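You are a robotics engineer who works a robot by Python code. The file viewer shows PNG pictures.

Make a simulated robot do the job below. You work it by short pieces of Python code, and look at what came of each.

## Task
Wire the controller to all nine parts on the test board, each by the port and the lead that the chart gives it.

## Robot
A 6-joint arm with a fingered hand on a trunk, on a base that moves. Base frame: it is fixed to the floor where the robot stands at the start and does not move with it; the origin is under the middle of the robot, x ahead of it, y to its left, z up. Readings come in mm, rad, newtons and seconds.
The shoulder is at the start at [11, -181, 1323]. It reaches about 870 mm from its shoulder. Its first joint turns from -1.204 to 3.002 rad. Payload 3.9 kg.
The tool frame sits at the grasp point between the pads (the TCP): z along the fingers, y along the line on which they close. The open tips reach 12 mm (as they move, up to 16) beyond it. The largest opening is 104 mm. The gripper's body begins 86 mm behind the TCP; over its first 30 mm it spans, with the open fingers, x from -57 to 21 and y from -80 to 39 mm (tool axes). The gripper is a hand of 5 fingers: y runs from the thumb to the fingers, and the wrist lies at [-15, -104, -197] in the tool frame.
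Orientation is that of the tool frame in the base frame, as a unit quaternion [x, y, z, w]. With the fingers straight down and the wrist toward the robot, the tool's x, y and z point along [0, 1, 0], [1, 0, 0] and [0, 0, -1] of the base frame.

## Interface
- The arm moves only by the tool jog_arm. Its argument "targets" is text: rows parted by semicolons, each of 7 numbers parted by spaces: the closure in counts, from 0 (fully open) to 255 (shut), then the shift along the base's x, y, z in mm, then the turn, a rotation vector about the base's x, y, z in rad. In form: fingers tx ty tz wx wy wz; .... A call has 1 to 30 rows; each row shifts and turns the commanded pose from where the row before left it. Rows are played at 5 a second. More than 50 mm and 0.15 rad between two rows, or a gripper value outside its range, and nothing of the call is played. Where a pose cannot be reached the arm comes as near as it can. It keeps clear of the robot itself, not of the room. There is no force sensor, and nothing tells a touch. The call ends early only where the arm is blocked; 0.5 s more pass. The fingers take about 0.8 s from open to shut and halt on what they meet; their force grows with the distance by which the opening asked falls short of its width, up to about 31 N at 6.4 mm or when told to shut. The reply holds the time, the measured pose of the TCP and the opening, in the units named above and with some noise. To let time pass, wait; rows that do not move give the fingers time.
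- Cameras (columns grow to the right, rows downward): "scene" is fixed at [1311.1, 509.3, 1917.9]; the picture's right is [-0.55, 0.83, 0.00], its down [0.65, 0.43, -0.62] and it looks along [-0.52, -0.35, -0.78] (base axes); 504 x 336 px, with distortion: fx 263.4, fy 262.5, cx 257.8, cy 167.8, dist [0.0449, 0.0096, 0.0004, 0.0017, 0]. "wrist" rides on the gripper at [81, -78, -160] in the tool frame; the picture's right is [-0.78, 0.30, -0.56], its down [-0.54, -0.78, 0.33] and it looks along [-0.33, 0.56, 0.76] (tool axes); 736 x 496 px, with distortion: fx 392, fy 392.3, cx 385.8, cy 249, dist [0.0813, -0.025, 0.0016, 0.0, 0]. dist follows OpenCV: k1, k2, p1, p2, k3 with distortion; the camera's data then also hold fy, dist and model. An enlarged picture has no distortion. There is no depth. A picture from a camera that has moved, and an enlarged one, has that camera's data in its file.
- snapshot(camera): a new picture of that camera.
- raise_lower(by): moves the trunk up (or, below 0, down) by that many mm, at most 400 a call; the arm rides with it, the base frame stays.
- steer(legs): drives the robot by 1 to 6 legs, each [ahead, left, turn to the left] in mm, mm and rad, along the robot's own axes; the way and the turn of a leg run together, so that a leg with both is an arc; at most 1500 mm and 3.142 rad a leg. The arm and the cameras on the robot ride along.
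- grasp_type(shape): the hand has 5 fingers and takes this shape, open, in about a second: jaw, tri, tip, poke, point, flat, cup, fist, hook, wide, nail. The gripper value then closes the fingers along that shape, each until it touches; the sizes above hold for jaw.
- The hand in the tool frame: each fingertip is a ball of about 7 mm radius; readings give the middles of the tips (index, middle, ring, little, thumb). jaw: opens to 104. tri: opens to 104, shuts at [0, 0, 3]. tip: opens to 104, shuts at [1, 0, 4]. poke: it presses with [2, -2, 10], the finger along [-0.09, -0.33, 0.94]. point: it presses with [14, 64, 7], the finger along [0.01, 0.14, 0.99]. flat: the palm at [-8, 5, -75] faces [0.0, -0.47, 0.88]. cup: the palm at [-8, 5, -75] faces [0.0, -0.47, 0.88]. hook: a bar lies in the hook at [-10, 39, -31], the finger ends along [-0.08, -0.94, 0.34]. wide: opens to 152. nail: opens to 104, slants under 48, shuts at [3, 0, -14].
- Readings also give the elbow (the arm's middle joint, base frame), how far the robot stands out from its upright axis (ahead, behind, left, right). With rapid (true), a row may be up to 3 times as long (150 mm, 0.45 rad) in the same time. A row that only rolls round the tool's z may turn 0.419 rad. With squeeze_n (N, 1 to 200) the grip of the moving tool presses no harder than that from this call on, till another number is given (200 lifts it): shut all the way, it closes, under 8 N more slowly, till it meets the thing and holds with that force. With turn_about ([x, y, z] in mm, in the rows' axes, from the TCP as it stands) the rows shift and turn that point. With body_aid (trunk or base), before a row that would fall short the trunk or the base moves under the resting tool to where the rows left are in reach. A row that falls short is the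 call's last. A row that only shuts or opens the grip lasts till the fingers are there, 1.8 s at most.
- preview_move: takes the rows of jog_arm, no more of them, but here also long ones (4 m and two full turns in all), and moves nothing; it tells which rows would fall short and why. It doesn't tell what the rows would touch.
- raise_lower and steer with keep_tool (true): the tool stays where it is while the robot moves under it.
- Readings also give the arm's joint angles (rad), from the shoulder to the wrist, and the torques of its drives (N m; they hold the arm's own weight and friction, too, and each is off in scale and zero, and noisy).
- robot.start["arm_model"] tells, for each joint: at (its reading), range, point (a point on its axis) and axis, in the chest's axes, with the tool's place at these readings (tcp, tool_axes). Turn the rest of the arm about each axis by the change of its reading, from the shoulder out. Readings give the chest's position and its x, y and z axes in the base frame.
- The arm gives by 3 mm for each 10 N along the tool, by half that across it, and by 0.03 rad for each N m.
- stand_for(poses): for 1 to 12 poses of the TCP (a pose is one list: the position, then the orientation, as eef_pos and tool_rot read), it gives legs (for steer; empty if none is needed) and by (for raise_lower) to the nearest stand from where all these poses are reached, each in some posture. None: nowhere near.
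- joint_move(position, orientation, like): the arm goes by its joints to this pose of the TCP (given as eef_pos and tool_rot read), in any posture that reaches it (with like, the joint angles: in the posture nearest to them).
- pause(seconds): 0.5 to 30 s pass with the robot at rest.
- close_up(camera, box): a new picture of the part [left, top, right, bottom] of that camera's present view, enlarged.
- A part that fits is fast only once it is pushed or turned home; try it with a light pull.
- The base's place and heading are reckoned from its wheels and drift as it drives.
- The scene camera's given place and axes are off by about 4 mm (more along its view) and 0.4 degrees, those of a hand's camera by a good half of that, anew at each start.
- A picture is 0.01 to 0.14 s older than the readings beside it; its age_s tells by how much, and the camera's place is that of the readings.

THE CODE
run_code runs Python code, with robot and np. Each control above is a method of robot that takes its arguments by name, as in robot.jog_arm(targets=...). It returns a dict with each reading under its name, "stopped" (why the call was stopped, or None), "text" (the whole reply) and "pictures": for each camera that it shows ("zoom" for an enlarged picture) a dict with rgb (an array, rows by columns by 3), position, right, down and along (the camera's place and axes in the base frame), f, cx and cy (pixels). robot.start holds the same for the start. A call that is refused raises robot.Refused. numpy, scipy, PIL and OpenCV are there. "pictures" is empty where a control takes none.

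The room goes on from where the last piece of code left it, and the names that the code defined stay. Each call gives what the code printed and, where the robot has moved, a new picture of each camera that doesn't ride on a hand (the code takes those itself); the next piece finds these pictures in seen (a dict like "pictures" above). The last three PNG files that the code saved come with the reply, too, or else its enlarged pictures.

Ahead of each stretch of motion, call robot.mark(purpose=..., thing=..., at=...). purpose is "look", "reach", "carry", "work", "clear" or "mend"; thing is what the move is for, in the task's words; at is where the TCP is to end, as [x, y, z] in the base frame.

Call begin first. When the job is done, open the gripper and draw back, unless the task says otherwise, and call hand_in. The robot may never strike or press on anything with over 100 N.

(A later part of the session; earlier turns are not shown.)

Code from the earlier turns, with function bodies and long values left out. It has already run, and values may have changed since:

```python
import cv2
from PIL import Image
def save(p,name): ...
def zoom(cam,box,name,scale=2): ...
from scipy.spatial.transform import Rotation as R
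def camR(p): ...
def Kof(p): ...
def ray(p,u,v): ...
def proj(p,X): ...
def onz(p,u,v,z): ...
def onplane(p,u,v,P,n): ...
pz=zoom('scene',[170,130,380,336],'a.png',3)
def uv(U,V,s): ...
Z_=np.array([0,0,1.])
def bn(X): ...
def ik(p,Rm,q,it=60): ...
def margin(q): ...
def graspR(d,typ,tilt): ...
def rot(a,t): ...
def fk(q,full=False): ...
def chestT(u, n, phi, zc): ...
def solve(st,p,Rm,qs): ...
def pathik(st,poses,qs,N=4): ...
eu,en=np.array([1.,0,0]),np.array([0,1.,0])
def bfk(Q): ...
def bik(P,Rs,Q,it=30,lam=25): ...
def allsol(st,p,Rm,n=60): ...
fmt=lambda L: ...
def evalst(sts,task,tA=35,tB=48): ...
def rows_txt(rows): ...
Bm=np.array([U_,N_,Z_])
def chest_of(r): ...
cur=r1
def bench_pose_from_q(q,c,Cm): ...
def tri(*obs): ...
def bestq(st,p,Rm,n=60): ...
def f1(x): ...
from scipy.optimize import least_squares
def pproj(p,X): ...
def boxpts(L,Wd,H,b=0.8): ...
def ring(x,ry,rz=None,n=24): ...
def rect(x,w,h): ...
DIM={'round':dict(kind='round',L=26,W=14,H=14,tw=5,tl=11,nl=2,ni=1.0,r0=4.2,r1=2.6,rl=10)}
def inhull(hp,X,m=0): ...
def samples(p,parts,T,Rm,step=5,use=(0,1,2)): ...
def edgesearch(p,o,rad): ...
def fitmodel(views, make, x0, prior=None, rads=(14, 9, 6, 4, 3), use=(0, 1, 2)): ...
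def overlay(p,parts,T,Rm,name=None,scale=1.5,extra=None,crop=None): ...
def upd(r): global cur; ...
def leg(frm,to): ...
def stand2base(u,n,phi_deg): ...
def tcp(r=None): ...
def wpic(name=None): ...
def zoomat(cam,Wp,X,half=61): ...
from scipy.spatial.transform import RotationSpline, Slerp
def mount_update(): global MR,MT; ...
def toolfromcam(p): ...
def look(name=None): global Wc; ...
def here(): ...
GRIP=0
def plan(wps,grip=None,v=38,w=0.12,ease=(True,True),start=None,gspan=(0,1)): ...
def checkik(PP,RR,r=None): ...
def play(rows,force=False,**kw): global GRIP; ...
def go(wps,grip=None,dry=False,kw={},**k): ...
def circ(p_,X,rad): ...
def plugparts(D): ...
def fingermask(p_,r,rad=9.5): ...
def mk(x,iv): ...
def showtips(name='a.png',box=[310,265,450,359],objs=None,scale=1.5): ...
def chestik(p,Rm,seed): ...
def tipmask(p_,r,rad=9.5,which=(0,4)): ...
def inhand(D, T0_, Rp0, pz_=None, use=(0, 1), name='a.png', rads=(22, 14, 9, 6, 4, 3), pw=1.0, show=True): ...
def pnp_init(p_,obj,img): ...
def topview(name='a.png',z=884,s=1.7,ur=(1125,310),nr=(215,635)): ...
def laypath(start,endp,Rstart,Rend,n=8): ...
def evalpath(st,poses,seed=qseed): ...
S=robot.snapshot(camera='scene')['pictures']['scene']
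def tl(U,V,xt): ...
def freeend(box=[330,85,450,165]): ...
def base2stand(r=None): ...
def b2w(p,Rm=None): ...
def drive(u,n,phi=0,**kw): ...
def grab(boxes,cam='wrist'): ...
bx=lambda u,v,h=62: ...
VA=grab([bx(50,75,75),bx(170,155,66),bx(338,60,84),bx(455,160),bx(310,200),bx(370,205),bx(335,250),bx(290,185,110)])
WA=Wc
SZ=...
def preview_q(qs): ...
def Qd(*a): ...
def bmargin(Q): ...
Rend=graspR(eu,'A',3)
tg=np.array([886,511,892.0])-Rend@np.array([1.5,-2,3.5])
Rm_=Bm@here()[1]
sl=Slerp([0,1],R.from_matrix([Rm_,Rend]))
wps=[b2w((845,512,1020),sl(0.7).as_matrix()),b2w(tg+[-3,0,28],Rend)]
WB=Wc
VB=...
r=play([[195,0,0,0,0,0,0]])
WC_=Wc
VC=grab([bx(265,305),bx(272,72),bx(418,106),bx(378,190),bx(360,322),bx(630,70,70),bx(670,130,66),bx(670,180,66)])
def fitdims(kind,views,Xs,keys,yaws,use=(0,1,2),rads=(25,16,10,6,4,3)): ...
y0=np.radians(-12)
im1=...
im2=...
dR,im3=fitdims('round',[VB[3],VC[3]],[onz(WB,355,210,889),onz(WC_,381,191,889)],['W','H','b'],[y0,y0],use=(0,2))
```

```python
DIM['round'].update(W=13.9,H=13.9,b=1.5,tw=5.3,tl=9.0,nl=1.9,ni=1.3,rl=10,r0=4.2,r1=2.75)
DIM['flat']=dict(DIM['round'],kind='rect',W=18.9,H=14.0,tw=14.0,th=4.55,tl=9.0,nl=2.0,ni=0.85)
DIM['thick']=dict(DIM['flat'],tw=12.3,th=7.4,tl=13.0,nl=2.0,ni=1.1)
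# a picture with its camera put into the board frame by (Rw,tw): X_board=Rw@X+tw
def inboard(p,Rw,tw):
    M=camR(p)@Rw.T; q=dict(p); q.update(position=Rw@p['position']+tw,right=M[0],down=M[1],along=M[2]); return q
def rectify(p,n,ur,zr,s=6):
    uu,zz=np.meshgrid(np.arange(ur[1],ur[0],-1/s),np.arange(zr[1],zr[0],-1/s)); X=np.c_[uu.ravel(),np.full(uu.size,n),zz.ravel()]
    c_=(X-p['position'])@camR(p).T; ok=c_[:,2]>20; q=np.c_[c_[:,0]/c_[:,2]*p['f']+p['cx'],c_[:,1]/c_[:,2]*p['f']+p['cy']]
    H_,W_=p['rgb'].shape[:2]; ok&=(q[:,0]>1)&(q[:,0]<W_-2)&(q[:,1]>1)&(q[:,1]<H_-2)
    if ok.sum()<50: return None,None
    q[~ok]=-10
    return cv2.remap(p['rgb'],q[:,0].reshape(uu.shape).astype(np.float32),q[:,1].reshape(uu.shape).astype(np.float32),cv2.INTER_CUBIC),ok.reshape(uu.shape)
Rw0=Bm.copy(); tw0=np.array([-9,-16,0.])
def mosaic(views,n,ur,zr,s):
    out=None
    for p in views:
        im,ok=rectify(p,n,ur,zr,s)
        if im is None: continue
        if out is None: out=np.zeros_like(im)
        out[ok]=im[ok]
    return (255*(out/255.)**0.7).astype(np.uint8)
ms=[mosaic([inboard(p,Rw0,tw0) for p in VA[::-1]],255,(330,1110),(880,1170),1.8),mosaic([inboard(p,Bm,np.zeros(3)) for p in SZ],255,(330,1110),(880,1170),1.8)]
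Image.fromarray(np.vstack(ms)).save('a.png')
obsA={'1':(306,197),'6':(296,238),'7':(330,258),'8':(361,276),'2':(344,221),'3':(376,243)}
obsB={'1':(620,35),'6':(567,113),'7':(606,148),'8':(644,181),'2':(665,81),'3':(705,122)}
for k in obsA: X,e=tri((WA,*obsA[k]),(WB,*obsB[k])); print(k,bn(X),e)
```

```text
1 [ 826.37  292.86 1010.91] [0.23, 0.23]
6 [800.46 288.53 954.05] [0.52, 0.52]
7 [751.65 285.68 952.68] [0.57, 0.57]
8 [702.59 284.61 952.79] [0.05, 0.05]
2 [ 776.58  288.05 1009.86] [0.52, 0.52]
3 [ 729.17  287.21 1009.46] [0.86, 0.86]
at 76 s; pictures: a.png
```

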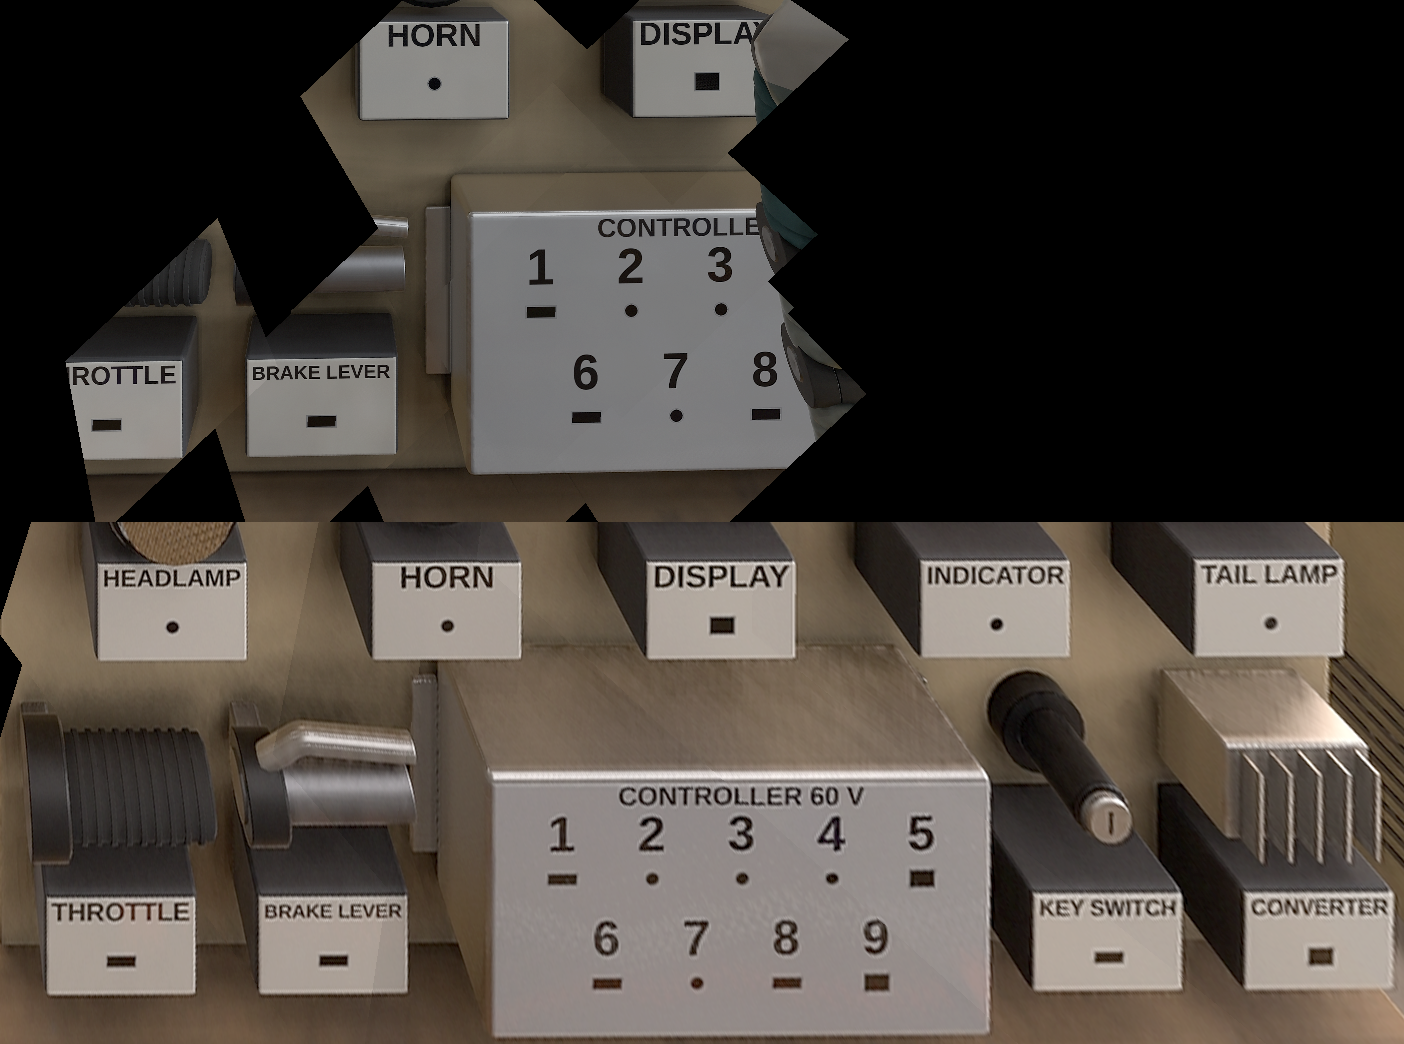

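```python
# faces: bounds read from the scene mosaic (plane 255), carried along the scene rays to plane n
SCP=bn(S['position'])
def sc2(px,py_,n): 
    X=np.array([1110-px/1.8,255,1170-(py_-522)/1.8]); return SCP+(X-SCP)*(n-SCP[1])/(255-SCP[1])
FB=dict(headlamp=(98,563,246,659),horn=(373,562,521,658),display=(647,561,795,657),indicator=(921,560,1069,656),tail=(1195,559,1344,655),throttle=(47,898,195,994),brake=(259,897,407,993),key=(1034,893,1182,989),converter=(1245,892,1393,988),ctrl=(494,781,988,1033))
HP=dict(headlamp=(172,627),horn=(447,626),display=(722,625),indicator=(996,624),tail=(1270,623),throttle=(121,961),brake=(333,960),key=(1109,957),converter=(1321,956))
for i,px in enumerate([562,652,742,832,922]): HP[str(i+1)]=(px,878.5)
for i,px in enumerate([607,697,787,877]): HP[str(i+6)]=(px,983)
FN={k:271. for k in FB}
def facebounds(k):
    a=sc2(*FB[k][:2],FN[k]); b=sc2(*FB[k][2:],FN[k]); return (b[0],a[0]),(b[2],a[2])
def blobs(p,k,s=6,pad=0,bounds=None):
    ur,zr=bounds or facebounds(k); ur=(ur[0]-pad,ur[1]+pad); zr=(zr[0]-pad,zr[1]+pad)
    im,ok=rectify(p,FN[k],ur,zr,s)
    if im is None: return []
    g=im.astype(np.float32).mean(2); ker=cv2.getStructuringElement(cv2.MORPH_ELLIPSE,(int(11*s)|1,)*2)
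    bg=cv2.morphologyEx(cv2.GaussianBlur(g,(0,0),0.4*s),cv2.MORPH_CLOSE,ker); rel=g/np.maximum(bg,1)
    m=((rel<0.52)&ok).astype(np.uint8); bad=cv2.dilate((~ok).astype(np.uint8),np.ones((7,7),np.uint8))>0
    bad[:2]=bad[-2:]=True; bad[:,:2]=bad[:,-2:]=True
    n,lab,st,cen=cv2.connectedComponentsWithStats(m); out=[]
    for i in range(1,n):
        A=st[i,4]/s/s
        if A<5 or A>200: continue
        sel=lab==i
        if bad[sel].any() or np.median(rel[sel])>0.42: continue
        out.append((ur[1]-cen[i,0]/s,zr[1]-cen[i,1]/s,A,st[i,2]/s,st[i,3]/s))
    return out
for k,px in [('throttle',(20,76)),('brake',(169,163)),('horn',(337,67)),('display',(454,174)),('1',(306,197)),('8',(361,276))]:
    X=sc2(*HP[k],255); Sb=inboard(S,Bm,np.zeros(3)); X,e=tri((Sb,*proj(Sb,X)[0]),(inboard(WA,Rw0,tw0),*px)); print(k,X,e)
for k in FB: print(k,np.round(facebounds(k),1).tolist())
Image.fromarray(mosaic([inboard(p,Rw0,tw0) for p in VB[::-1][:5]+VC[5:]],271,(560,900),(900,1070),3)).save('a.png')
```

```text
throttle [1046.29  265.95  945.16] [1.28, 1.28]
brake [930.74 265.75 946.45] [0.77, 0.77]
horn [ 868.97  264.93 1127.34] [1.3, 1.3]
display [ 719.04  263.91 1127.44] [1.63, 1.63]
1 [ 815.36  276.59 1011.13] [1.76, 1.76]
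8 [698.34 278.81 961.2 ] [1.81, 1.81]
headlamp [[979.6, 1059.3], [1119.5, 1171.1]]
horn [[831.6, 911.3], [1120.0, 1171.7]]
display [[684.1, 763.8], [1120.5, 1172.2]]
indicator [[536.6, 616.3], [1121.1, 1172.7]]
tail [[388.6, 468.8], [1121.6, 1173.3]]
throttle [[1007.1, 1086.8], [939.1, 990.8]]
brake [[893.0, 972.6], [939.7, 991.3]]
key [[475.8, 555.4], [941.8, 993.5]]
converter [[362.2, 441.9], [942.3, 994.0]]
ctrl [[580.2, 846.1], [918.1, 1053.8]]
at 76 s; pictures: a.png
```

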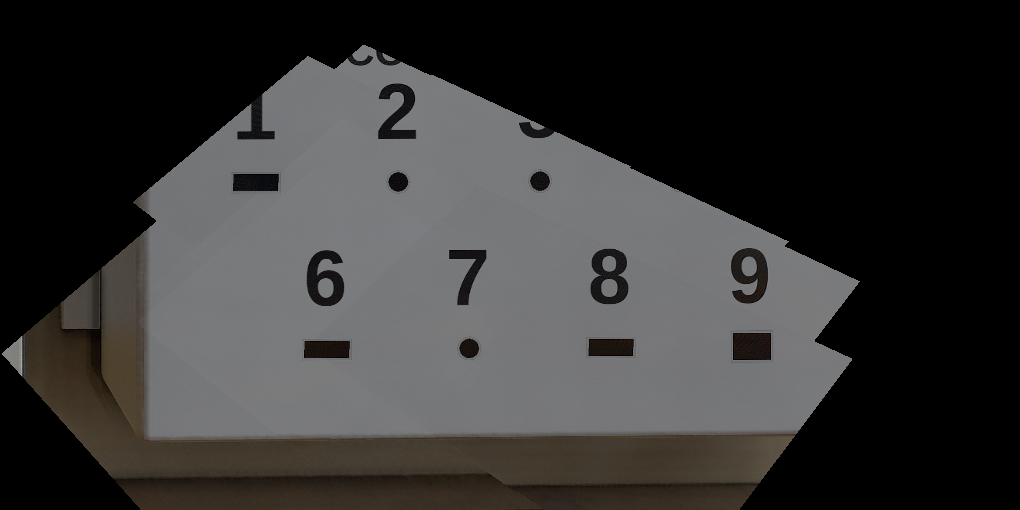

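```python
for k in FN: FN[k]=274. if k=='ctrl' else 264.
FBD={k:facebounds(k) for k in FB}
def facebounds(k): return FBD[k]
FEAT=[]   # dict(face,u,z,A,name)
SHOTS=[]  # dict(cam pose as reported, stand, obs)
STAND={'scene':None,0:np.array([np.radians(12),-9,-16.])}
MOUNT=np.zeros(6)
def standRT(s): return rot(Z_,s[0]),np.array([s[1],s[2],0.])
def shotpose(sh,st=None,mount=None,d=None):
    d=sh['d'] if d is None else d; Rc,pc=sh['R'],sh['p']
    if sh['stand']=='scene': Rw,tw=Bm,np.zeros(3); m=np.zeros(6)
    else: Rw,tw=standRT(STAND[sh['stand']] if st is None else st); m=MOUNT if mount is None else mount
    pc=pc+Rc.T@m[:3]; Rc=R.from_rotvec(m[3:]).as_matrix()@Rc
    return Rw@pc+tw+d[:3],Rc@Rw.T@R.from_rotvec(d[3:]).as_matrix().T
def posed(p,sh):
    pc,Rc=shotpose(sh); q=dict(p); q.update(position=pc,right=Rc[0],down=Rc[1],along=Rc[2]); return q
def newshot(pics,stand): return dict(R=camR(pics[0]),p=np.array(pics[0]['position']),stand=stand,d=np.zeros(6),pics=pics,obs=[])
def fX(f): return np.array([f['u'],FN[f['face']],f['z']])
def associate(sh,tol=8,add=False,faces=None,pad=0):
    obs=[]; pc,Rc=shotpose(sh)
    for k in faces or FB:
        Bs=[]
        for p in sh['pics']:
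            for b in blobs(posed(p,sh),k,pad=pad): Bs.append((*b,p['f']))
        if not Bs: continue
        Bs=np.array(Bs); ids=[i for i,f in enumerate(FEAT) if f['face']==k]; F=np.array([[FEAT[i]['u'],FEAT[i]['z'],FEAT[i]['A']] for i in ids]).reshape(-1,3)
        sh_=np.zeros(2); match={}
        if len(F):
            D=Bs[:,None,:2]-F[None,:,:2]; okA=np.abs(np.log(Bs[:,None,2]/F[None,:,2]))<(0.35 if sh['stand']=='scene' else 0.25); cand=D[okA&(np.linalg.norm(D,axis=2)<tol)]
            if len(cand):
                sc=[np.exp(-(np.linalg.norm(D-c_,axis=2)/1.0)**2)[okA].sum()-0.02*np.linalg.norm(c_) for c_ in cand]; sh_=cand[int(np.argmax(sc))]
                E=np.linalg.norm(D-sh_,axis=2)
                for i in range(len(Bs)):
                    j=E[i].argmin()
                    if E[i,j]<2.2: match[i]=ids[j] if okA[i,j] else None
        for i,b in enumerate(Bs):
            if i not in match:
                if not add: continue
                near=[j for j,f in enumerate(FEAT) if f['face']==k and np.hypot(f['u']-b[0]+sh_[0],f['z']-b[1]+sh_[1])<1]
                if not near: FEAT.append(dict(face=k,u=b[0]-sh_[0],z=b[1]-sh_[1],A=b[2],name=None)); near=[len(FEAT)-1]
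                match[i]=near[0]
            if match[i] is None: continue
            c_=Rc@(np.array([b[0],FN[k],b[1]])-pc); obs.append((match[i],c_[0]/c_[2],c_[1]/c_[2],b[5],b[2]))
    best={}
    for o in obs:
        if o[0] not in best or o[3]>best[o[0]][3]: best[o[0]]=o
    sh['obs']=list(best.values()); return len(best)
shS=newshot(SZ,'scene'); SHOTS.append(shS); print(associate(shS,add=True))
for nm,px in HP.items():
    k='ctrl' if nm.isdigit() else nm; X=sc2(*px,FN[k]); c_=[(np.hypot(f['u']-X[0],f['z']-X[2]),i) for i,f in enumerate(FEAT) if f['face']==k]; d,i=min(c_)
    if d<2: FEAT[i]['name']=nm
    else: print('missing',nm,d)
print([(f['name'],round(f['A'])) for f in FEAT if f['name']])
for V in (VA,VB[4:],VC[5:]):
    sh=newshot(V,0); SHOTS.append(sh); print(associate(sh,tol=12,pad=4),[FEAT[o[0]]['name'] for o in sh['obs'] if FEAT[o[0]]['name']])
Image.new('RGB',(8,8)).save('a.png')
```

```text
116
[('headlamp', 35), ('horn', 35), ('display', 120), ('indicator', 35), ('tail', 34), ('throttle', 90), ('brake', 90), ('key', 89), ('converter', 114), ('2', 33), ('1', 84), ('6', 84), ('5', 114), ('4', 32), ('3', 32), ('9', 110), ('7', 32), ('8', 82)]
46 ['horn', 'display', 'throttle', 'brake', '2', '1', '3', '7', '6']
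9 ['2', '6', '3', '7', '1']
5 ['6', '7', '8']
at 76 s; pictures: a.png
```

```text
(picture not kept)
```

```python
from scipy.sparse import lil_matrix
def hole(nm): return fX([f for f in FEAT if f['name']==nm][0])
TOP=['headlamp','horn','display','indicator','tail']; LOW=['throttle','brake','key','converter']
def BA(verbose=True):
    global MOUNT
    sk=[k for k in STAND if k!='scene']; nf=len(FEAT); ns=len(SHOTS); idn={f['name']:i for i,f in enumerate(FEAT) if f['name']}
    x0=np.r_[[v for f in FEAT for v in (f['u'],f['z'])],FN['horn'],MOUNT,np.concatenate([STAND[k] for k in sk]),np.concatenate([s['d'] for s in SHOTS])]
    o1=2*nf; o2=o1+1; o3=o2+6; o4=o3+3*len(sk); isc=np.array([f['face']=='ctrl' for f in FEAT])
    OB=[np.array(s['obs']).reshape(-1,5) for s in SHOTS]; u3=FEAT[idn['3']]['u']
    def parts(x):
        F=np.c_[x[0:o1:2],np.where(isc,FN['ctrl'],x[o1]),x[1:o1:2]]; out=[]
        for j,(s,ob) in enumerate(zip(SHOTS,OB)):
            st=None if s['stand']=='scene' else x[o3+3*sk.index(s['stand']):][:3]
            pc,Rc=shotpose(s,st,x[o2:o3],x[o4+6*j:o4+6*j+6]); c_=(F[ob[:,0].astype(int)]-pc)@Rc.T
            out.append((c_[:,:2]/c_[:,2:]-ob[:,1:3])*np.minimum(ob[:,3:4],2400)/(0.5 if s['stand']!='scene' else 0.3))
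        return F,out
    def res(x):
        F,out=parts(x); rr=np.concatenate([o.ravel() for o in out]); rr=np.sign(rr)*2*np.sqrt(np.log1p((rr/2)**2))
        pr=[rr,x[o2:o3]/np.r_[[2]*3,[0.004]*3],(x[:o1]-x0[:o1])*0.02,[(F[idn['3'],0]-u3)*10]]
        for j,s in enumerate(SHOTS): pr.append(x[o4+6*j:o4+6*j+6]/(np.r_[[10]*3,[0.01]*3] if s['stand']=='scene' else np.r_[[0.7]*3,[0.002]*3]))
        for row in (list('12345'),list('6789'),TOP,LOW):
            z=F[[idn[k] for k in row],2]; pr.append((z-z.mean())/0.1)
        uu=F[[idn[k] for k in '162738495'],0]; pr.append(np.diff(uu,2)/0.1)
        return np.concatenate(pr)
    sol=least_squares(res,x0,x_scale='jac',max_nfev=25); x=sol.x; F,out=parts(x)
    for f,X in zip(FEAT,F): f['u'],f['z']=X[0],X[2]
    for k in FN:
        if k!='ctrl': FN[k]=x[o1]
    MOUNT=x[o2:o3].copy()
    for i,k in enumerate(sk): STAND[k]=x[o3+3*i:o3+3*i+3].copy()
    for j,s in enumerate(SHOTS): s['d']=x[o4+6*j:o4+6*j+6].copy()
    if verbose:
        for s,o in zip(SHOTS,out): print(s['stand'],len(o),'med %.2f'%np.median(np.abs(o)),s['d'][:3],s['d'][3:]*1000)
        print('mount',MOUNT[:3],MOUNT[3:]*1000,'parts n',FN['horn'],{k:(round(np.degrees(v[0]),2),v[1:].round(1).tolist()) for k,v in STAND.items() if v is not None})
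        print({k:hole(k)[[0,2]].round(1).tolist() for k in list('123456789')+TOP+LOW})
BA(False)
for it in range(2):
    for sh in SHOTS[1:]: print(associate(sh,tol=4,pad=1,add=(it==1)),end=' ')
    BA(it==1)
Image.new('RGB',(8,8)).save('a.png')
```

```text
47 12 6 49 12 6 scene 116 med 0.00 [-1.77 -4.84 -2.02] [ 1.91 -0.4  -1.66]
0 49 med 0.09 [-0.08 -0.35  0.22] [ 0.09 -0.93 -0.19]
0 12 med 0.15 [ 0.37  0.34 -0.15] [-0.34  1.07 -0.27]
0 6 med 0.13 [-0.28  0.02 -0.06] [ 0.05 -0.47  0.37]
mount [-0.58 -0.06  1.09] [ 0.39  0.02 -1.63] parts n 262.18081922197814 {0: (np.float64(11.06), [-17.3, -0.1])}
{'1': [811.5, 1008.4], '2': [763.5, 1008.4], '3': [715.6, 1008.4], '4': [667.6, 1008.3], '5': [619.6, 1008.3], '6': [787.5, 952.5], '7': [739.6, 952.5], '8': [691.6, 952.5], '9': [643.6, 952.5], 'headlamp': [1015.3, 1125.2], 'horn': [865.6, 1125.3], 'display': [715.6, 1125.3], 'indicator': [565.8, 1125.2], 'tail': [415.8, 1125.3], 'throttle': [1043.4, 942.5], 'brake': [927.5, 942.5], 'key': [503.8, 942.5], 'converter': [388.0, 942.5]}
at 76 s; pictures: a.png
```

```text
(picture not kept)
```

```python
ZT=881.4
XF=standRT(STAND[0])
def w2b(p,Rm=None): return (XF[0]@np.array(p,float)+XF[1],XF[0]@Rm) if Rm is not None else XF[0]@np.array(p,float)+XF[1]
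def b2w(p,Rm=None): return (XF[0].T@(np.array(p,float)-XF[1]),XF[0].T@Rm) if Rm is not None else XF[0].T@(np.array(p,float)-XF[1])
def bn(X): return w2b(X)
def xyaw(): return np.arctan2(XF[0][1,0],XF[0][0,0])
def stand2base(u,n,phi_deg):
    X=b2w([u,n,900]); return [X[0],X[1],np.radians(phi_deg-90)-xyaw()]
def base2stand(r=None):
    x_,y_,h=(r or cur)['robot x, y, heading']; b=w2b([x_,y_,900]); return (b[0],b[1],h+xyaw()+np.pi/2,(r or cur)['chest position'][2])
def scenepic(X,half=42):
    Sb=posed(S,shS); u,v=proj(Sb,X)[0]
    return posed(robot.close_up(camera='scene',box=[int(u-half),int(v-half*2/3),int(u+half),int(v+half*2/3)])['pictures']['zoom'],shS)
KIND=dict(orange='round',purple='round',red='round',yellow='round',white='flat',black='flat',blue='flat',green='thick',grey='thick')
def cropov(p,parts,T,Rm,h=55,scale=3,extra=None):
    im=overlay(p,parts,T,Rm,scale=scale,extra=extra); u,v=(pproj(p,T)[0]*scale).astype(int); h=int(h*scale)
    im=cv2.copyMakeBorder(im,h,h,h,h,cv2.BORDER_CONSTANT); return im[v:v+2*h,u:u+2*h]
def findplug(col,u,n,yaw_deg):
    D=DIM[KIND[col]]; parts=plugparts(D); p=scenepic([u,n,ZT+7]); best=None
    def mk(x,iv): return parts,np.array([x[0],x[1],ZT+D['H']/2]),rot(Z_,x[2])
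    for du,dn in ((0,0),(4,0),(-4,0),(0,4),(0,-4)):
        x,e,m=fitmodel([p],mk,[u+du,n+dn,np.radians(yaw_deg)],None,use=(0,2),rads=(8,5,3,2))
        o=samples(p,*mk(x,0),use=(0,2),step=2); sc=edgesearch(p,o,1.5)[1].mean()-0.2*e
        if best is None or sc>best[0]: best=(sc,x,e)
    x=best[1]; print(col,x[:2],'yaw %.1f rms %.2f'%(np.degrees(x[2]),best[2])); return mk(x,0)[1],x[2],cropov(p,*mk(x,0),h=48)
Sb=posed(S,shS); print('front edge',onz(posed(pz,shS),*uv(1202,288,3),ZT),onz(posed(pz,shS),*uv(594,946,3),ZT),'stand',base2stand())
res_=[findplug('orange',1023,302,0),findplug('orange',548,302,180),findplug('white',897,329,0),findplug('white',420,321,180)]
Image.fromarray(np.hstack([r_[2] for r_ in res_])).save('a.png')
```

```text
front edge [324.8  624.64 881.4 ] [1113.95  623.96  881.4 ] stand (np.float64(1061.9163800516037), np.float64(1048.6887078042168), np.float64(-0.03416212353688253), 1322.4)
orange [1020.51  304.71] yaw -0.2 rms 0.08
orange [548.22 304.62] yaw 180.2 rms 0.13
white [895.02 331.3 ] yaw 0.8 rms 0.06
white [421.63 324.09] yaw 180.8 rms 0.05
at 76 s; pictures: a.png
```

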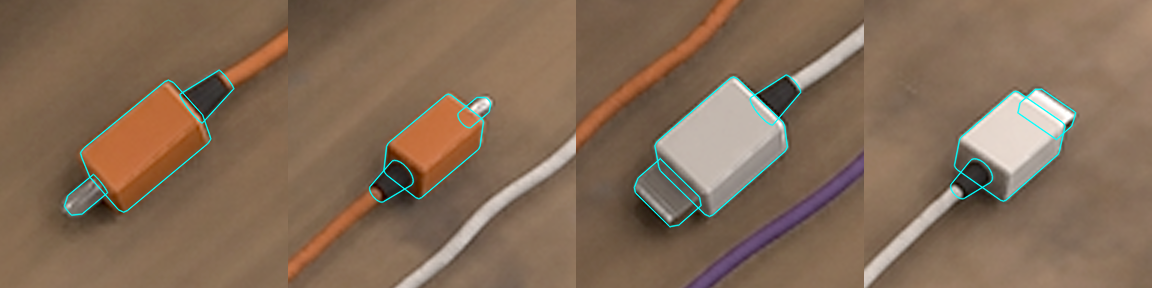

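```python
def handspheres(gap):
    e=(gap-10)/2
    L=[('idx',(2,11+e,4),7),('idx',(2,19+e*.85,-12),8.5),('idx',(3,23+e*.7,-24),8.5),('idx',(3,27.5+e*.55,-35),9),('idx',(4,29+e*.3,-58),9.5),('idx',(5,31,-82),11),
       ('mid',(-11,31,-82),11),('mid',(-10,23,-57),9),('mid',(-10,14,-32),9),('mid',(-9,-3,-44),8),
       ('ring',(-28,30,-85),11),('ring',(-27,22,-62),9),('ring',(-27,13,-39),9),('ring',(-26,-4,-50),8),
       ('lit',(-45,26,-92),11),('lit',(-44,18,-70),9),('lit',(-43,10,-50),8),('lit',(-38,-6,-60),7),
       ('th',(1,-13.5-e,3),7),('th',(1,-23-e*.8,-18),8.5),('th',(2,-29-e*.6,-34),8.5),('th',(2,-35-e*.45,-49),10),('th',(6,-26-e*.2,-75),14),
       ('palm',(0,10,-100),21),('palm',(-36,10,-102),21),('palm',(0,-20,-110),22),('palm',(-36,-20,-112),22),('palm',(-15,-48,-125),36),
       ('wr',(-15,-71,-153),42),('wr',(-15,-104,-197),52),('cam',(86,-82,-165),20),('cam',(86,-94,-178),20)]
    return [l[0] for l in L],np.array([l[1] for l in L],float),np.array([l[2] for l in L],float)
DONE={}
def obstacles():
    O=[('table',(322,60,800),(1115,625,ZT)),('board',(322,200,ZT),(1110,220,1570)),('ctrl',(582,200,922),(850,274,1063))]
    for k in TOP+LOW:
        h=hole(k); O.append((k,(h[0]-41,200,h[2]-19),(h[0]+41,262.2,h[2]+36))); O.append((k+'^',(h[0]-(15 if k=='key' else 45),200,h[2]+36),(h[0]+(15 if k=='key' else 45),278 if k in('key','converter','headlamp') else 268,h[2]+100)))
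    for k,col in DONE.items():
        h=hole(k); w=DIM[KIND[col]]['W']/2; O.append(('plug'+k,(h[0]-w,h[1],h[2]-7),(h[0]+w,h[1]+26,h[2]+7))); O.append(('rel'+k,(h[0]-4,h[1],h[2]-4),(h[0]+4,h[1]+36,h[2]+4)))
    return O
def clear(poses,gap,top=3):
    nm,P,r_=handspheres(gap); O=obstacles(); lo=np.array([o[1] for o in O]); hi=np.array([o[2] for o in O]); best={}
    for p,Rm in poses:
        X=P@Rm.T+p; d=np.linalg.norm(np.maximum(np.maximum(lo[None]-X[:,None],X[:,None]-hi[None]),0),axis=2)-r_[:,None]; d[[0,18],0]=99
        for j,o in enumerate(O):
            i=d[:,j].argmin()
            if d[i,j]<best.get(o[0],(1e9,))[0]: best[o[0]]=(d[i,j],nm[i])
    return [(k,v[1],round(float(v[0]),1)) for k,v in sorted(best.items(),key=lambda x:x[1][0])[:top]]
PIN=np.array([1.3,-1.0,3.5])
def pickpose(X,yaw,typ,tilt,dyaw=0,roll=0,back=2.0,up=1.3):
    d=np.array([np.cos(yaw),np.sin(yaw),0]); d2=rot(Z_,np.radians(dyaw))@d; Rm=rot(d2,np.radians(roll))@graspR(d2,typ,tilt)
    return np.array([X[0],X[1],ZT+7+up])-d*back-Rm@PIN,Rm
def inspose(sock,Th,Rh,gap,roll=None):
    # tool pose that holds the plug (Th,Rh in the tool) level on the socket's axis, its body's front 'gap' mm from the face
    Rp=np.array([[0,1,0],[-1,0,0],[0,0,1.]]); 
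    if roll is not None: Rp=rot(en,roll)@Rp
    Rt=Rp@Rh.T; return hole(sock)+en*(13+gap)-Rt@Th,Rt
def nominal_inhand(typ,tilt,back=2.0):
    Rm=graspR(eu,typ,tilt); return PIN+Rm.T@np.array([back,0,-1.0]),Rm.T
XO,yO,_=res_[0]
for dy,ro in ((0,0),(-12,0),(-12,-4)):
    pk=pickpose(XO,yO,'A',40,dy,ro); print(dy,ro,clear([pk],26),'wrist',pk[0]+pk[1]@[-15,-104,-197])
for s_ in ('3','8'):
    ip=inspose(s_,*nominal_inhand('A',36),0); print(s_,clear([ip],22))
pk=pickpose(XO,yO,'A',40,-12,-3); ip=inspose('3',*nominal_inhand('A',38),0)
for st in [(1130,940,0,1322),(1170,940,0,1322),(1130,940,0.1,1322),(1170,940,0.1,1322),(1170,940,0,1260)]:
    print(st,[f1(x) for x in evalpath(st,[pk,ip])])
Image.new('RGB',(8,8)).save('a.png')
```

```text
0 0 [('brake', 'idx', -0.3), ('throttle', 'idx', 3.7), ('brake^', 'palm', 7.0)] wrist [ 877.59  408.33 1032.81]
-12 0 [('brake', 'idx', 10.4), ('throttle', 'idx', 11.9), ('table', 'idx', 12.1)] wrist [ 902.21  435.36 1032.81]
-12 -4 [('throttle', 'idx', 13.0), ('table', 'lit', 13.5), ('brake', 'idx', 13.9)] wrist [ 904.27  444.87 1025.28]
3 [('ctrl', 'idx', 7.1), ('horn^', 'cam', 36.9), ('display^', 'cam', 42.8)]
8 [('ctrl', 'idx', 7.1), ('display^', 'cam', 37.2), ('display', 'cam', 39.5)]
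(1130, 940, 0, 1322) [([27, -1, 72, 27, -50, 17], 0.21, 77), ([36, 10, 68, -29, -69, 102], 0.43, 93)]
(1170, 940, 0, 1322) [([27, 4, 71, 33, -51, 15], 0.3, 74), ([37, 14, 65, -25, -66, 101], 0.52, 91)]
(1130, 940, 0.1, 1322) [([22, 5, 77, 28, -50, 23], 0.3, 77), ([30, 17, 75, -24, -73, 105], 0.55, 97)]
(1170, 940, 0.1, 1322) [([22, 10, 77, 35, -50, 21], 0.39, 74), ([31, 22, 72, -19, -70, 104], 0.63, 96)]
(1170, 940, 0, 1260) [([28, 4, 81, 30, -60, 22], 0.3, 87), ([40, 15, 71, -23, -74, 96], 0.55, 98)]
at 76 s; pictures: a.png
```

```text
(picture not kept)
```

```python
def ride(pose,stA,stB):
    # board pose now that becomes 'pose' after the base goes from stA to stB
    cA,CA=chestT(*stA); cB,CB=chestT(*stB); return CA@(CB.T@(pose[0]-cB))+cA,CA@CB.T@pose[1]
def goB(wps,grip=None,gapc=None,dry=False,minclear=2,**k):
    W_=[b2w(*w) for w in wps]; rows,PP,RR=plan(W_,grip,**{a:b for a,b in k.items() if a!='kw'})
    dense=[]
    for i in range(len(PP)-1):
        sl=Slerp([0,1],RR[i:i+2])
        for s in (0.5,1): dense.append(w2b(PP[i]+(PP[i+1]-PP[i])*s,sl(s).as_matrix()))
    cl=clear(dense,gapc or max(10,104*(1-(grip or GRIP)/255))); print(len(rows),'rows',checkik(PP,RR),cl)
    if dry: print(robot.preview_move(targets=rows_txt(rows[:30]))['text'].split('\n')[0]); return
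    if cl[0][2]<minclear: raise RuntimeError('clearance')
    r=play(rows,**k.get('kw',{})); p,Rm=here()
    print('  err',XF[0]@(p-PP[-1]),XF[0]@(R.from_matrix(Rm)*RR[-1].inv()).as_rotvec()*1000,'gap',r['finger_gap'],'t',r['time_s']); return r
def hereB(): return w2b(*here())
stB=(1150,940,np.radians(4),1322); pk=pickpose(XO,yO,'A',40,-12,-3)
hov=(pk[0]+[-15,70,85],pk[1]); pre=ride(hov,base2stand(),stB); print(pre[0])
p0,R0_=hereB()
robot.mark(purpose='clear',thing='yellow lead',at=b2w(pre[0]).tolist())
goB([(p0+[0,0,30],R0_),pre],192,v=30)
robot.mark(purpose='reach',thing='orange lead',at=b2w(pk[0]).tolist())
drive(1150,940,4)
look('a.png'); print(cur['fingertips'])
```

```text
[854.18 501.82 977.  ]
9 rows margin 0.09 sv 90 step 0.10 qend [14, 10, 104, 29, -66, 33] [('table', 'idx', 23.4), ('ctrl', 'mid', 177.5), ('brake^', 'idx', 183.2)]
  err [0.32 0.23 0.17] [-7.23  1.45 -0.78] gap 26.0 t 79.4
stand [1146.08  941.85    0.07 1322.4 ] hand [999.72 375.96 975.8 ]
[[-1.0, 19.7, 4.0], [-7.9, -3.8, -46.7], [-25.1, -6.7, -54.8], [-36.5, -8.3, -62.0], [0.6, -20.4, 3.1]]
at 81 s; pictures: scene, a.png
```

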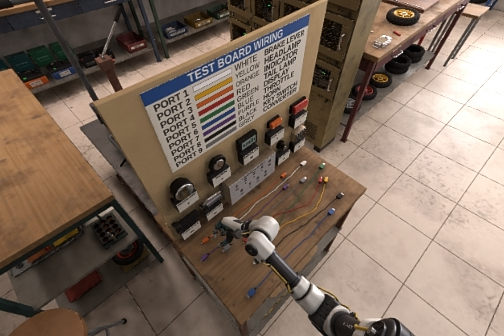

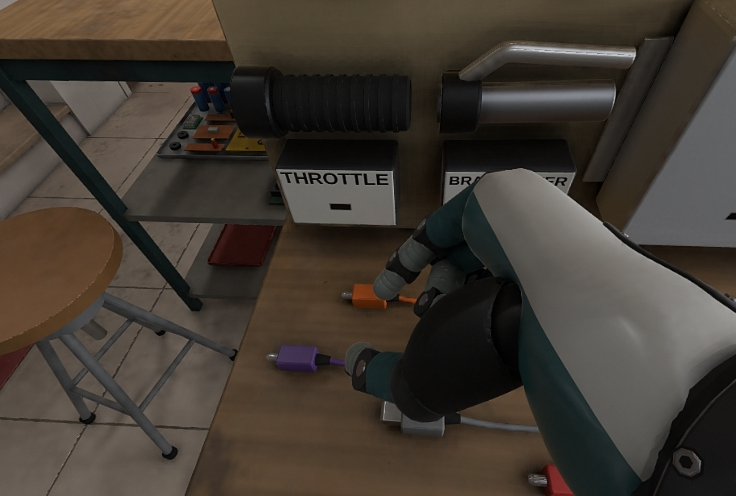

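```python
CS=0; ST0={}
def newstand():
    global CS
    CS=max(k for k in STAND if k!='scene')+1; STAND[CS]=STAND[CS-1].copy(); ST0[CS]=STAND[CS].copy()
_drive=drive
def drive(*a,**k):
    global XF
    r=_drive(*a,**k); newstand(); XF=standRT(STAND[CS]); return r
newstand()
def solve_stand(k):
    shots=[s for s in SHOTS if s['stand']==k and s['obs']]; F=np.array([fX(f) for f in FEAT]); OB=[np.array(s['obs']) for s in shots]; s0=ST0.get(k,STAND[k]); c0=shots[0]['p']
    def rs(x):
        out=[]
        for j,(s,ob) in enumerate(zip(shots,OB)):
            pc,Rc=shotpose(s,x[:3],None,x[3+6*j:9+6*j]); c_=(F[ob[:,0].astype(int)]-pc)@Rc.T; out.append((c_[:,:2]/c_[:,2:]-ob[:,1:3])*np.minimum(ob[:,3:4],2400)/0.7)
        return out
    def res(x):
        rr=np.concatenate([o.ravel() for o in rs(x)]); rr=np.sign(rr)*1.5*np.sqrt(np.log1p((rr/1.5)**2)); a,b=standRT(x[:3]),standRT(s0)
        return np.r_[rr,(x[0]-s0[0])/0.02,(a[0]@c0+a[1]-b[0]@c0-b[1])/15,(x[3:].reshape(-1,6)/np.r_[[0.7]*3,[0.002]*3]).ravel()]
    x0=np.r_[STAND[k],np.concatenate([s['d'] for s in shots])]
    def res0(x): return np.r_[np.concatenate([o.ravel() for o in rs(x)])*0.2,res(x)[-(4+6*len(shots)):]]
    x=least_squares(res0,x0,x_scale='jac',loss='soft_l1',f_scale=3).x; x=least_squares(res,x,x_scale='jac').x
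    STAND[k]=x[:3].copy()
    for j,s in enumerate(shots): s['d']=x[3+6*j:9+6*j].copy()
    return rs(x)[-1]
def setXF(sh):
    global XF
    pc,Rc=shotpose(sh); Rw=Rc.T@sh['R']; XF=(Rw,pc-Rw@sh['p'])
def localize(pics,tol=None,faces=None,add=False):
    sh=newshot(pics,CS); first=not any(s['stand']==CS for s in SHOTS); old=w2b(sh['p'])
    n=associate(sh,tol=tol or (22 if first else 6),pad=8 if first else 1,faces=faces)
    if n<2: print('localize failed',n); return None
    SHOTS.append(sh); solve_stand(CS); associate(sh,tol=2.5,pad=0,faces=faces,add=add); o=solve_stand(CS); setXF(sh)
    print('  loc n',len(o),'med %.2f max %.1f'%(np.median(np.abs(o)),np.abs(o).max()),'shift',w2b(sh['p'])-old,'d',sh['d'][:3],sh['d'][3:]*1000,[FEAT[q[0]]['name'] for q in sh['obs'] if FEAT[q[0]]['name']]); return sh
def zoomB(X,half=61): return zoomat('wrist',Wc,b2w(X),half)
def boardpic(p): return inboard(p,*XF)
def fitontable(col,X,yaw,p=None,mask=True,rads=(20,13,8,5,3),zw=1.0,use=(0,2)):
    D=DIM[KIND[col]]; parts=plugparts(D); p=p or zoomB(X)
    if mask: p['mask']=tipmask(p,cur)
    q=boardpic(p)
    def mk(x,iv): return parts,x[:3],rot(Z_,x[3])
    x,e,n=fitmodel([q],mk,np.r_[X,yaw],lambda x:np.r_[(x[2]-ZT-D['H']/2)*zw],use=use,rads=rads)
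    print('  plug',x[:3],'yaw %.1f rms %.2f n %d'%(np.degrees(x[3]),e,n)); return x[:3],x[3],overlay(q,*mk(x,0),scale=1)
sh=localize(grab([bx(338,190,70),bx(500,185,66)]))
print(base2stand())
X1,y1,im=fitontable('orange',XO,yO); Image.fromarray(im).save('a.png')
```

```text
loc n 10 med 0.42 max 1.3 shift [ 0.15  0.12 -0.51] d [-0.    0.    0.25] [-0.38 -0.63 -0.02] ['throttle']
(np.float64(1147.9685582790357), np.float64(941.5375996498601), np.float64(0.06900231459849127), 1322.4)
  plug [1021.44  304.13  886.91] yaw 0.0 rms 0.27 n 74
at 81 s; pictures: a.png
```

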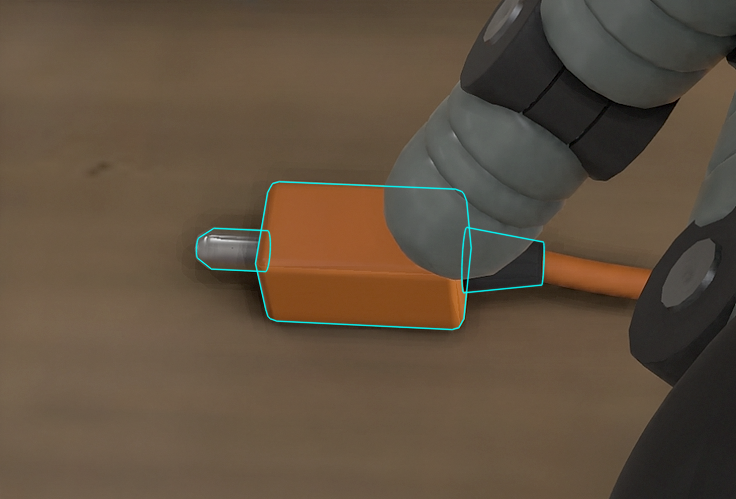

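```python
Xp=np.array([1021,304.4,ZT+7]); pk=pickpose(Xp,0,'A',40,-12,-3)
robot.mark(purpose='reach',thing='orange lead',at=b2w(pk[0]).tolist())
goB([(pk[0]+[-3,8,26],pk[1]),pk],v=22)
X1,y1,im=fitontable('orange',Xp,0,rads=(14,9,6,4,3)); Image.fromarray(im).save('a.png')
def tipsrel(X,yaw):
    p,Rm=hereB(); ft=np.array(cur['fingertips']); Rp=rot(Z_,yaw); o=[(p+Rm@ft[i]-X)@Rp for i in (0,4)]; print('  tips in plug frame',o[0],o[1]); return o
tipsrel(X1,y1); look('b.png');
```

```text
7 rows margin 0.33 sv 75 step 0.10 qend [25, 6, 74, 32, -50, 19] [('throttle', 'idx', 12.0), ('brake', 'idx', 12.7), ('brake^', 'idx', 13.1)]
  err [-0.16  0.44  1.85] [-2.8  -4.16 -3.67] gap 25.9 t 83.2
  plug [1021.06  304.68  888.53] yaw -0.2 rms 0.47 n 175
  tips in plug frame [ -7.93 -19.88   2.29] [ 1.05 19.24  1.84]
at 83 s; pictures: scene, a.png, b.png
```

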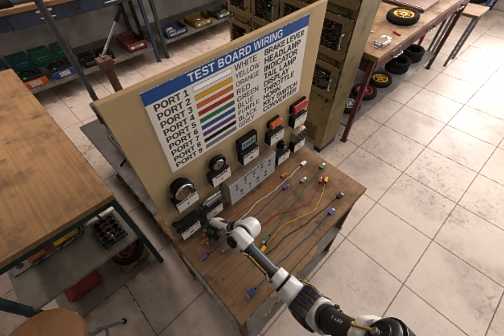

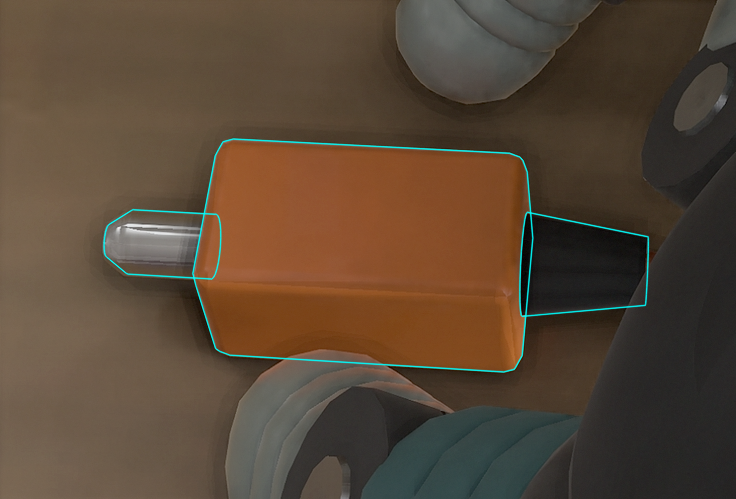

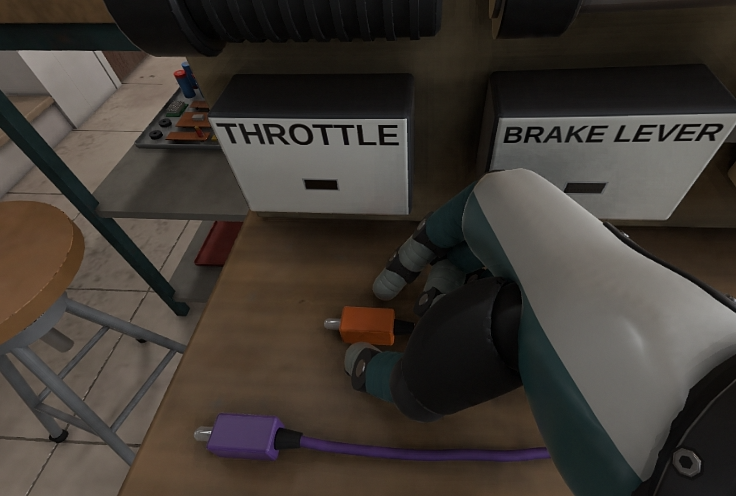

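```python
localize(grab([bx(315,165,110),bx(610,160,125)]),add=True)
play([[GRIP,*(XF[0].T@[0.5,0,-1.5]),0,0,0],[255,0,0,0,0,0,0]],squeeze_n=200); print(cur['fingertips'],cur['finger_gap'])
p0,R0_=hereB()
Rn=rot(Z_,np.radians(-30))@R0_
robot.mark(purpose='carry',thing='orange lead',at=b2w(inspose('3',*nominal_inhand('A',38),0)[0]).tolist())
ip=inspose('3',*nominal_inhand('A',38),9+22)
goB([(p0+[-3,10,22],rot(Z_,np.radians(-4))@R0_),(np.array([930,365,965.]),rot(Z_,np.radians(-30))@R0_),(np.array([790,365,1005.]),rot(Z_,np.radians(12))@ip[1]),ip],v=36)
Th,Rh,pzh=inhand(DIM['round'],*nominal_inhand('A',38)); print(Rh[:,0],cur['fingertips']); save(Wc,'b.png')
```

```text
loc n 20 med 0.27 max 1.5 shift [-0.09  0.03 -0.41] d [ 0.04  0.03 -0.14] [ 0.06 -1.13  0.54] ['throttle', 'brake']
[[0.4, 12.5, 2.3], [-8.2, -2.8, -52.9], [-23.8, -7.3, -62.1], [-36.0, -7.4, -67.2], [1.9, -12.2, 3.3]] 11.4
14 rows margin 0.24 sv 75 step 0.16 qend [27, 19, 80, -21, -74, 103] [('brake^', 'idx', 17.1), ('table', 'idx', 18.0), ('brake', 'idx', 18.6)]
  err [-1.23  0.29  0.61] [3.27 2.21 3.99] gap 11.3 t 88.3
in hand [2.22 0.6  6.09] rot [-164.95    5.91  -57.34] rms 0.52 n 147 tips in plug [ -3.69 -10.84   1.28] [-2.83 11.82  1.11]
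[ 0.78 -0.09  0.62] [[0.5, 11.8, 4.0], [-7.8, -1.9, -58.9], [-24.6, -3.8, -65.9], [-37.4, -4.7, -71.0], [0.3, -10.8, 2.2]]
at 88 s; pictures: scene, a.png, b.png
```

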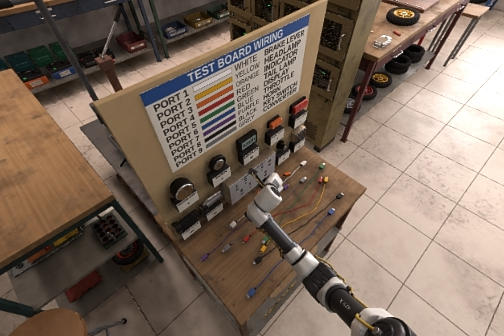

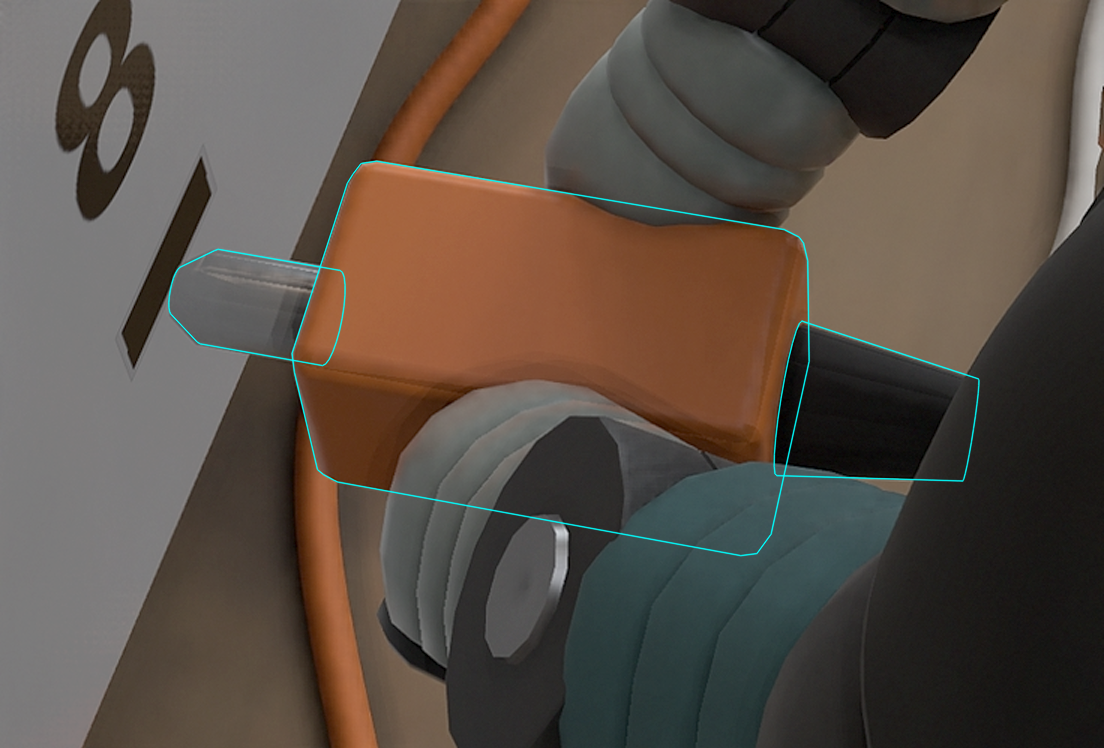

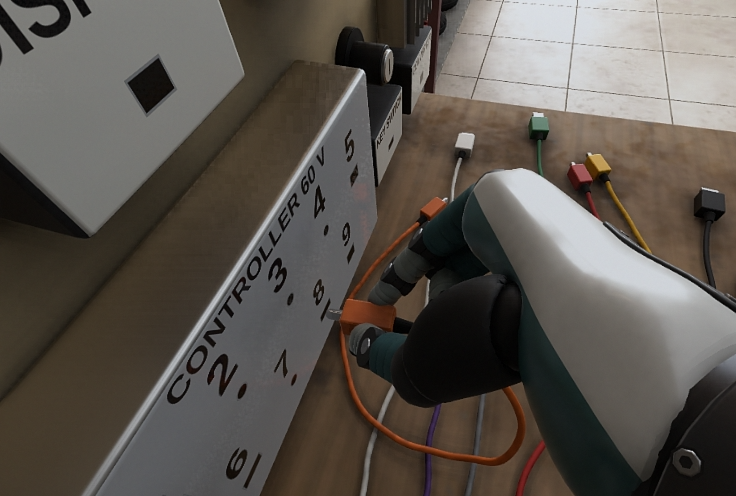

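```python
def facezooms(pts,half=75):
    out=[]
    for X in pts:
        u,v=proj(Wc,b2w(X))[0]; c_=(b2w(X)-Wc['position'])@camR(Wc).T
        if c_[2]>30 and 0<u<736 and 0<v<496: out.append(zoomB(X,half))
    return out
def sockpics(sock):
    h=hole(sock)
    if sock.isdigit():
        cu=np.clip(h[0],668,764); return facezooms([(cu+du,274,z) for du in (-48,0,48) for z in (1025,965)],70)
    return facezooms([h+[-20,0,15],h+[20,0,15]],85)
def report(sock,col,Th,Rh):
    p,Rm=w2b(*toolfromcam(Wc)); D=DIM[KIND[col]]; Rp=Rm@Rh; tip=p+Rm@Th+Rp[:,0]*(13+D['tl']); e=tip-hole(sock)
    a=R.from_matrix(Rp@np.array([[0,1,0],[-1,0,0],[0,0,1.]]).T).as_rotvec()
    print('  tip-hole (u,n,z)',e,'angles about (u,n,z) deg',np.degrees(a)); return e,a
sh=localize(sockpics('3'),add=True)
Th,Rh,pzh=inhand(DIM['round'],Th,Rh,rads=(8,5,3),pw=0.3); e,a=report('3','orange',Th,Rh)
goB([inspose('3',Th,Rh,9+4)],v=10)
sh=localize(sockpics('3'))
Th,Rh,pzh=inhand(DIM['round'],Th,Rh,rads=(8,5,3),pw=0.3); e,a=report('3','orange',Th,Rh)
```

```text
loc n 22 med 0.62 max 2.8 shift [ 3.03  0.09 -0.25] d [ 2.4   0.18 -0.8 ] [-2.35 -0.17  1.28] ['4', '3', '9', '8', '2', '7']
in hand [2.2  0.62 6.15] rot [-164.77    5.6   -57.59] rms 0.52 n 147 tips in plug [ -3.68 -10.82   1.36] [-2.88 11.84  1.12]
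  tip-hole (u,n,z) [ 2.11 21.41 -0.07] angles about (u,n,z) deg [ 0.52 -3.68  5.5 ]
4 rows margin 0.51 sv 93 step 0.07 qend [32, 15, 71, -32, -72, 108] [('ctrl', 'th', 20.6), ('horn^', 'cam', 45.1), ('horn', 'cam', 56.3)]
  err [-1.34 -0.79 -1.13] [-2.67 -0.75  2.69] gap 11.4 t 89.6
  loc n 21 med 0.70 max 2.7 shift [0.13 0.65 1.05] d [1.9  0.54 0.3 ] [-2.68 -1.74  0.37] ['5', '4', '3', '9', '2', '7']
in hand [1.99 0.89 6.5 ] rot [-163.48    4.26  -58.8 ] rms 0.47 n 143 tips in plug [ -3.63 -10.52   1.9 ] [-3.05 12.13  1.22]
  tip-hole (u,n,z) [-1.44  3.84 -0.89] angles about (u,n,z) deg [ 0.79 -1.26 -0.47]
at 90 s; pictures: scene, a.png
```

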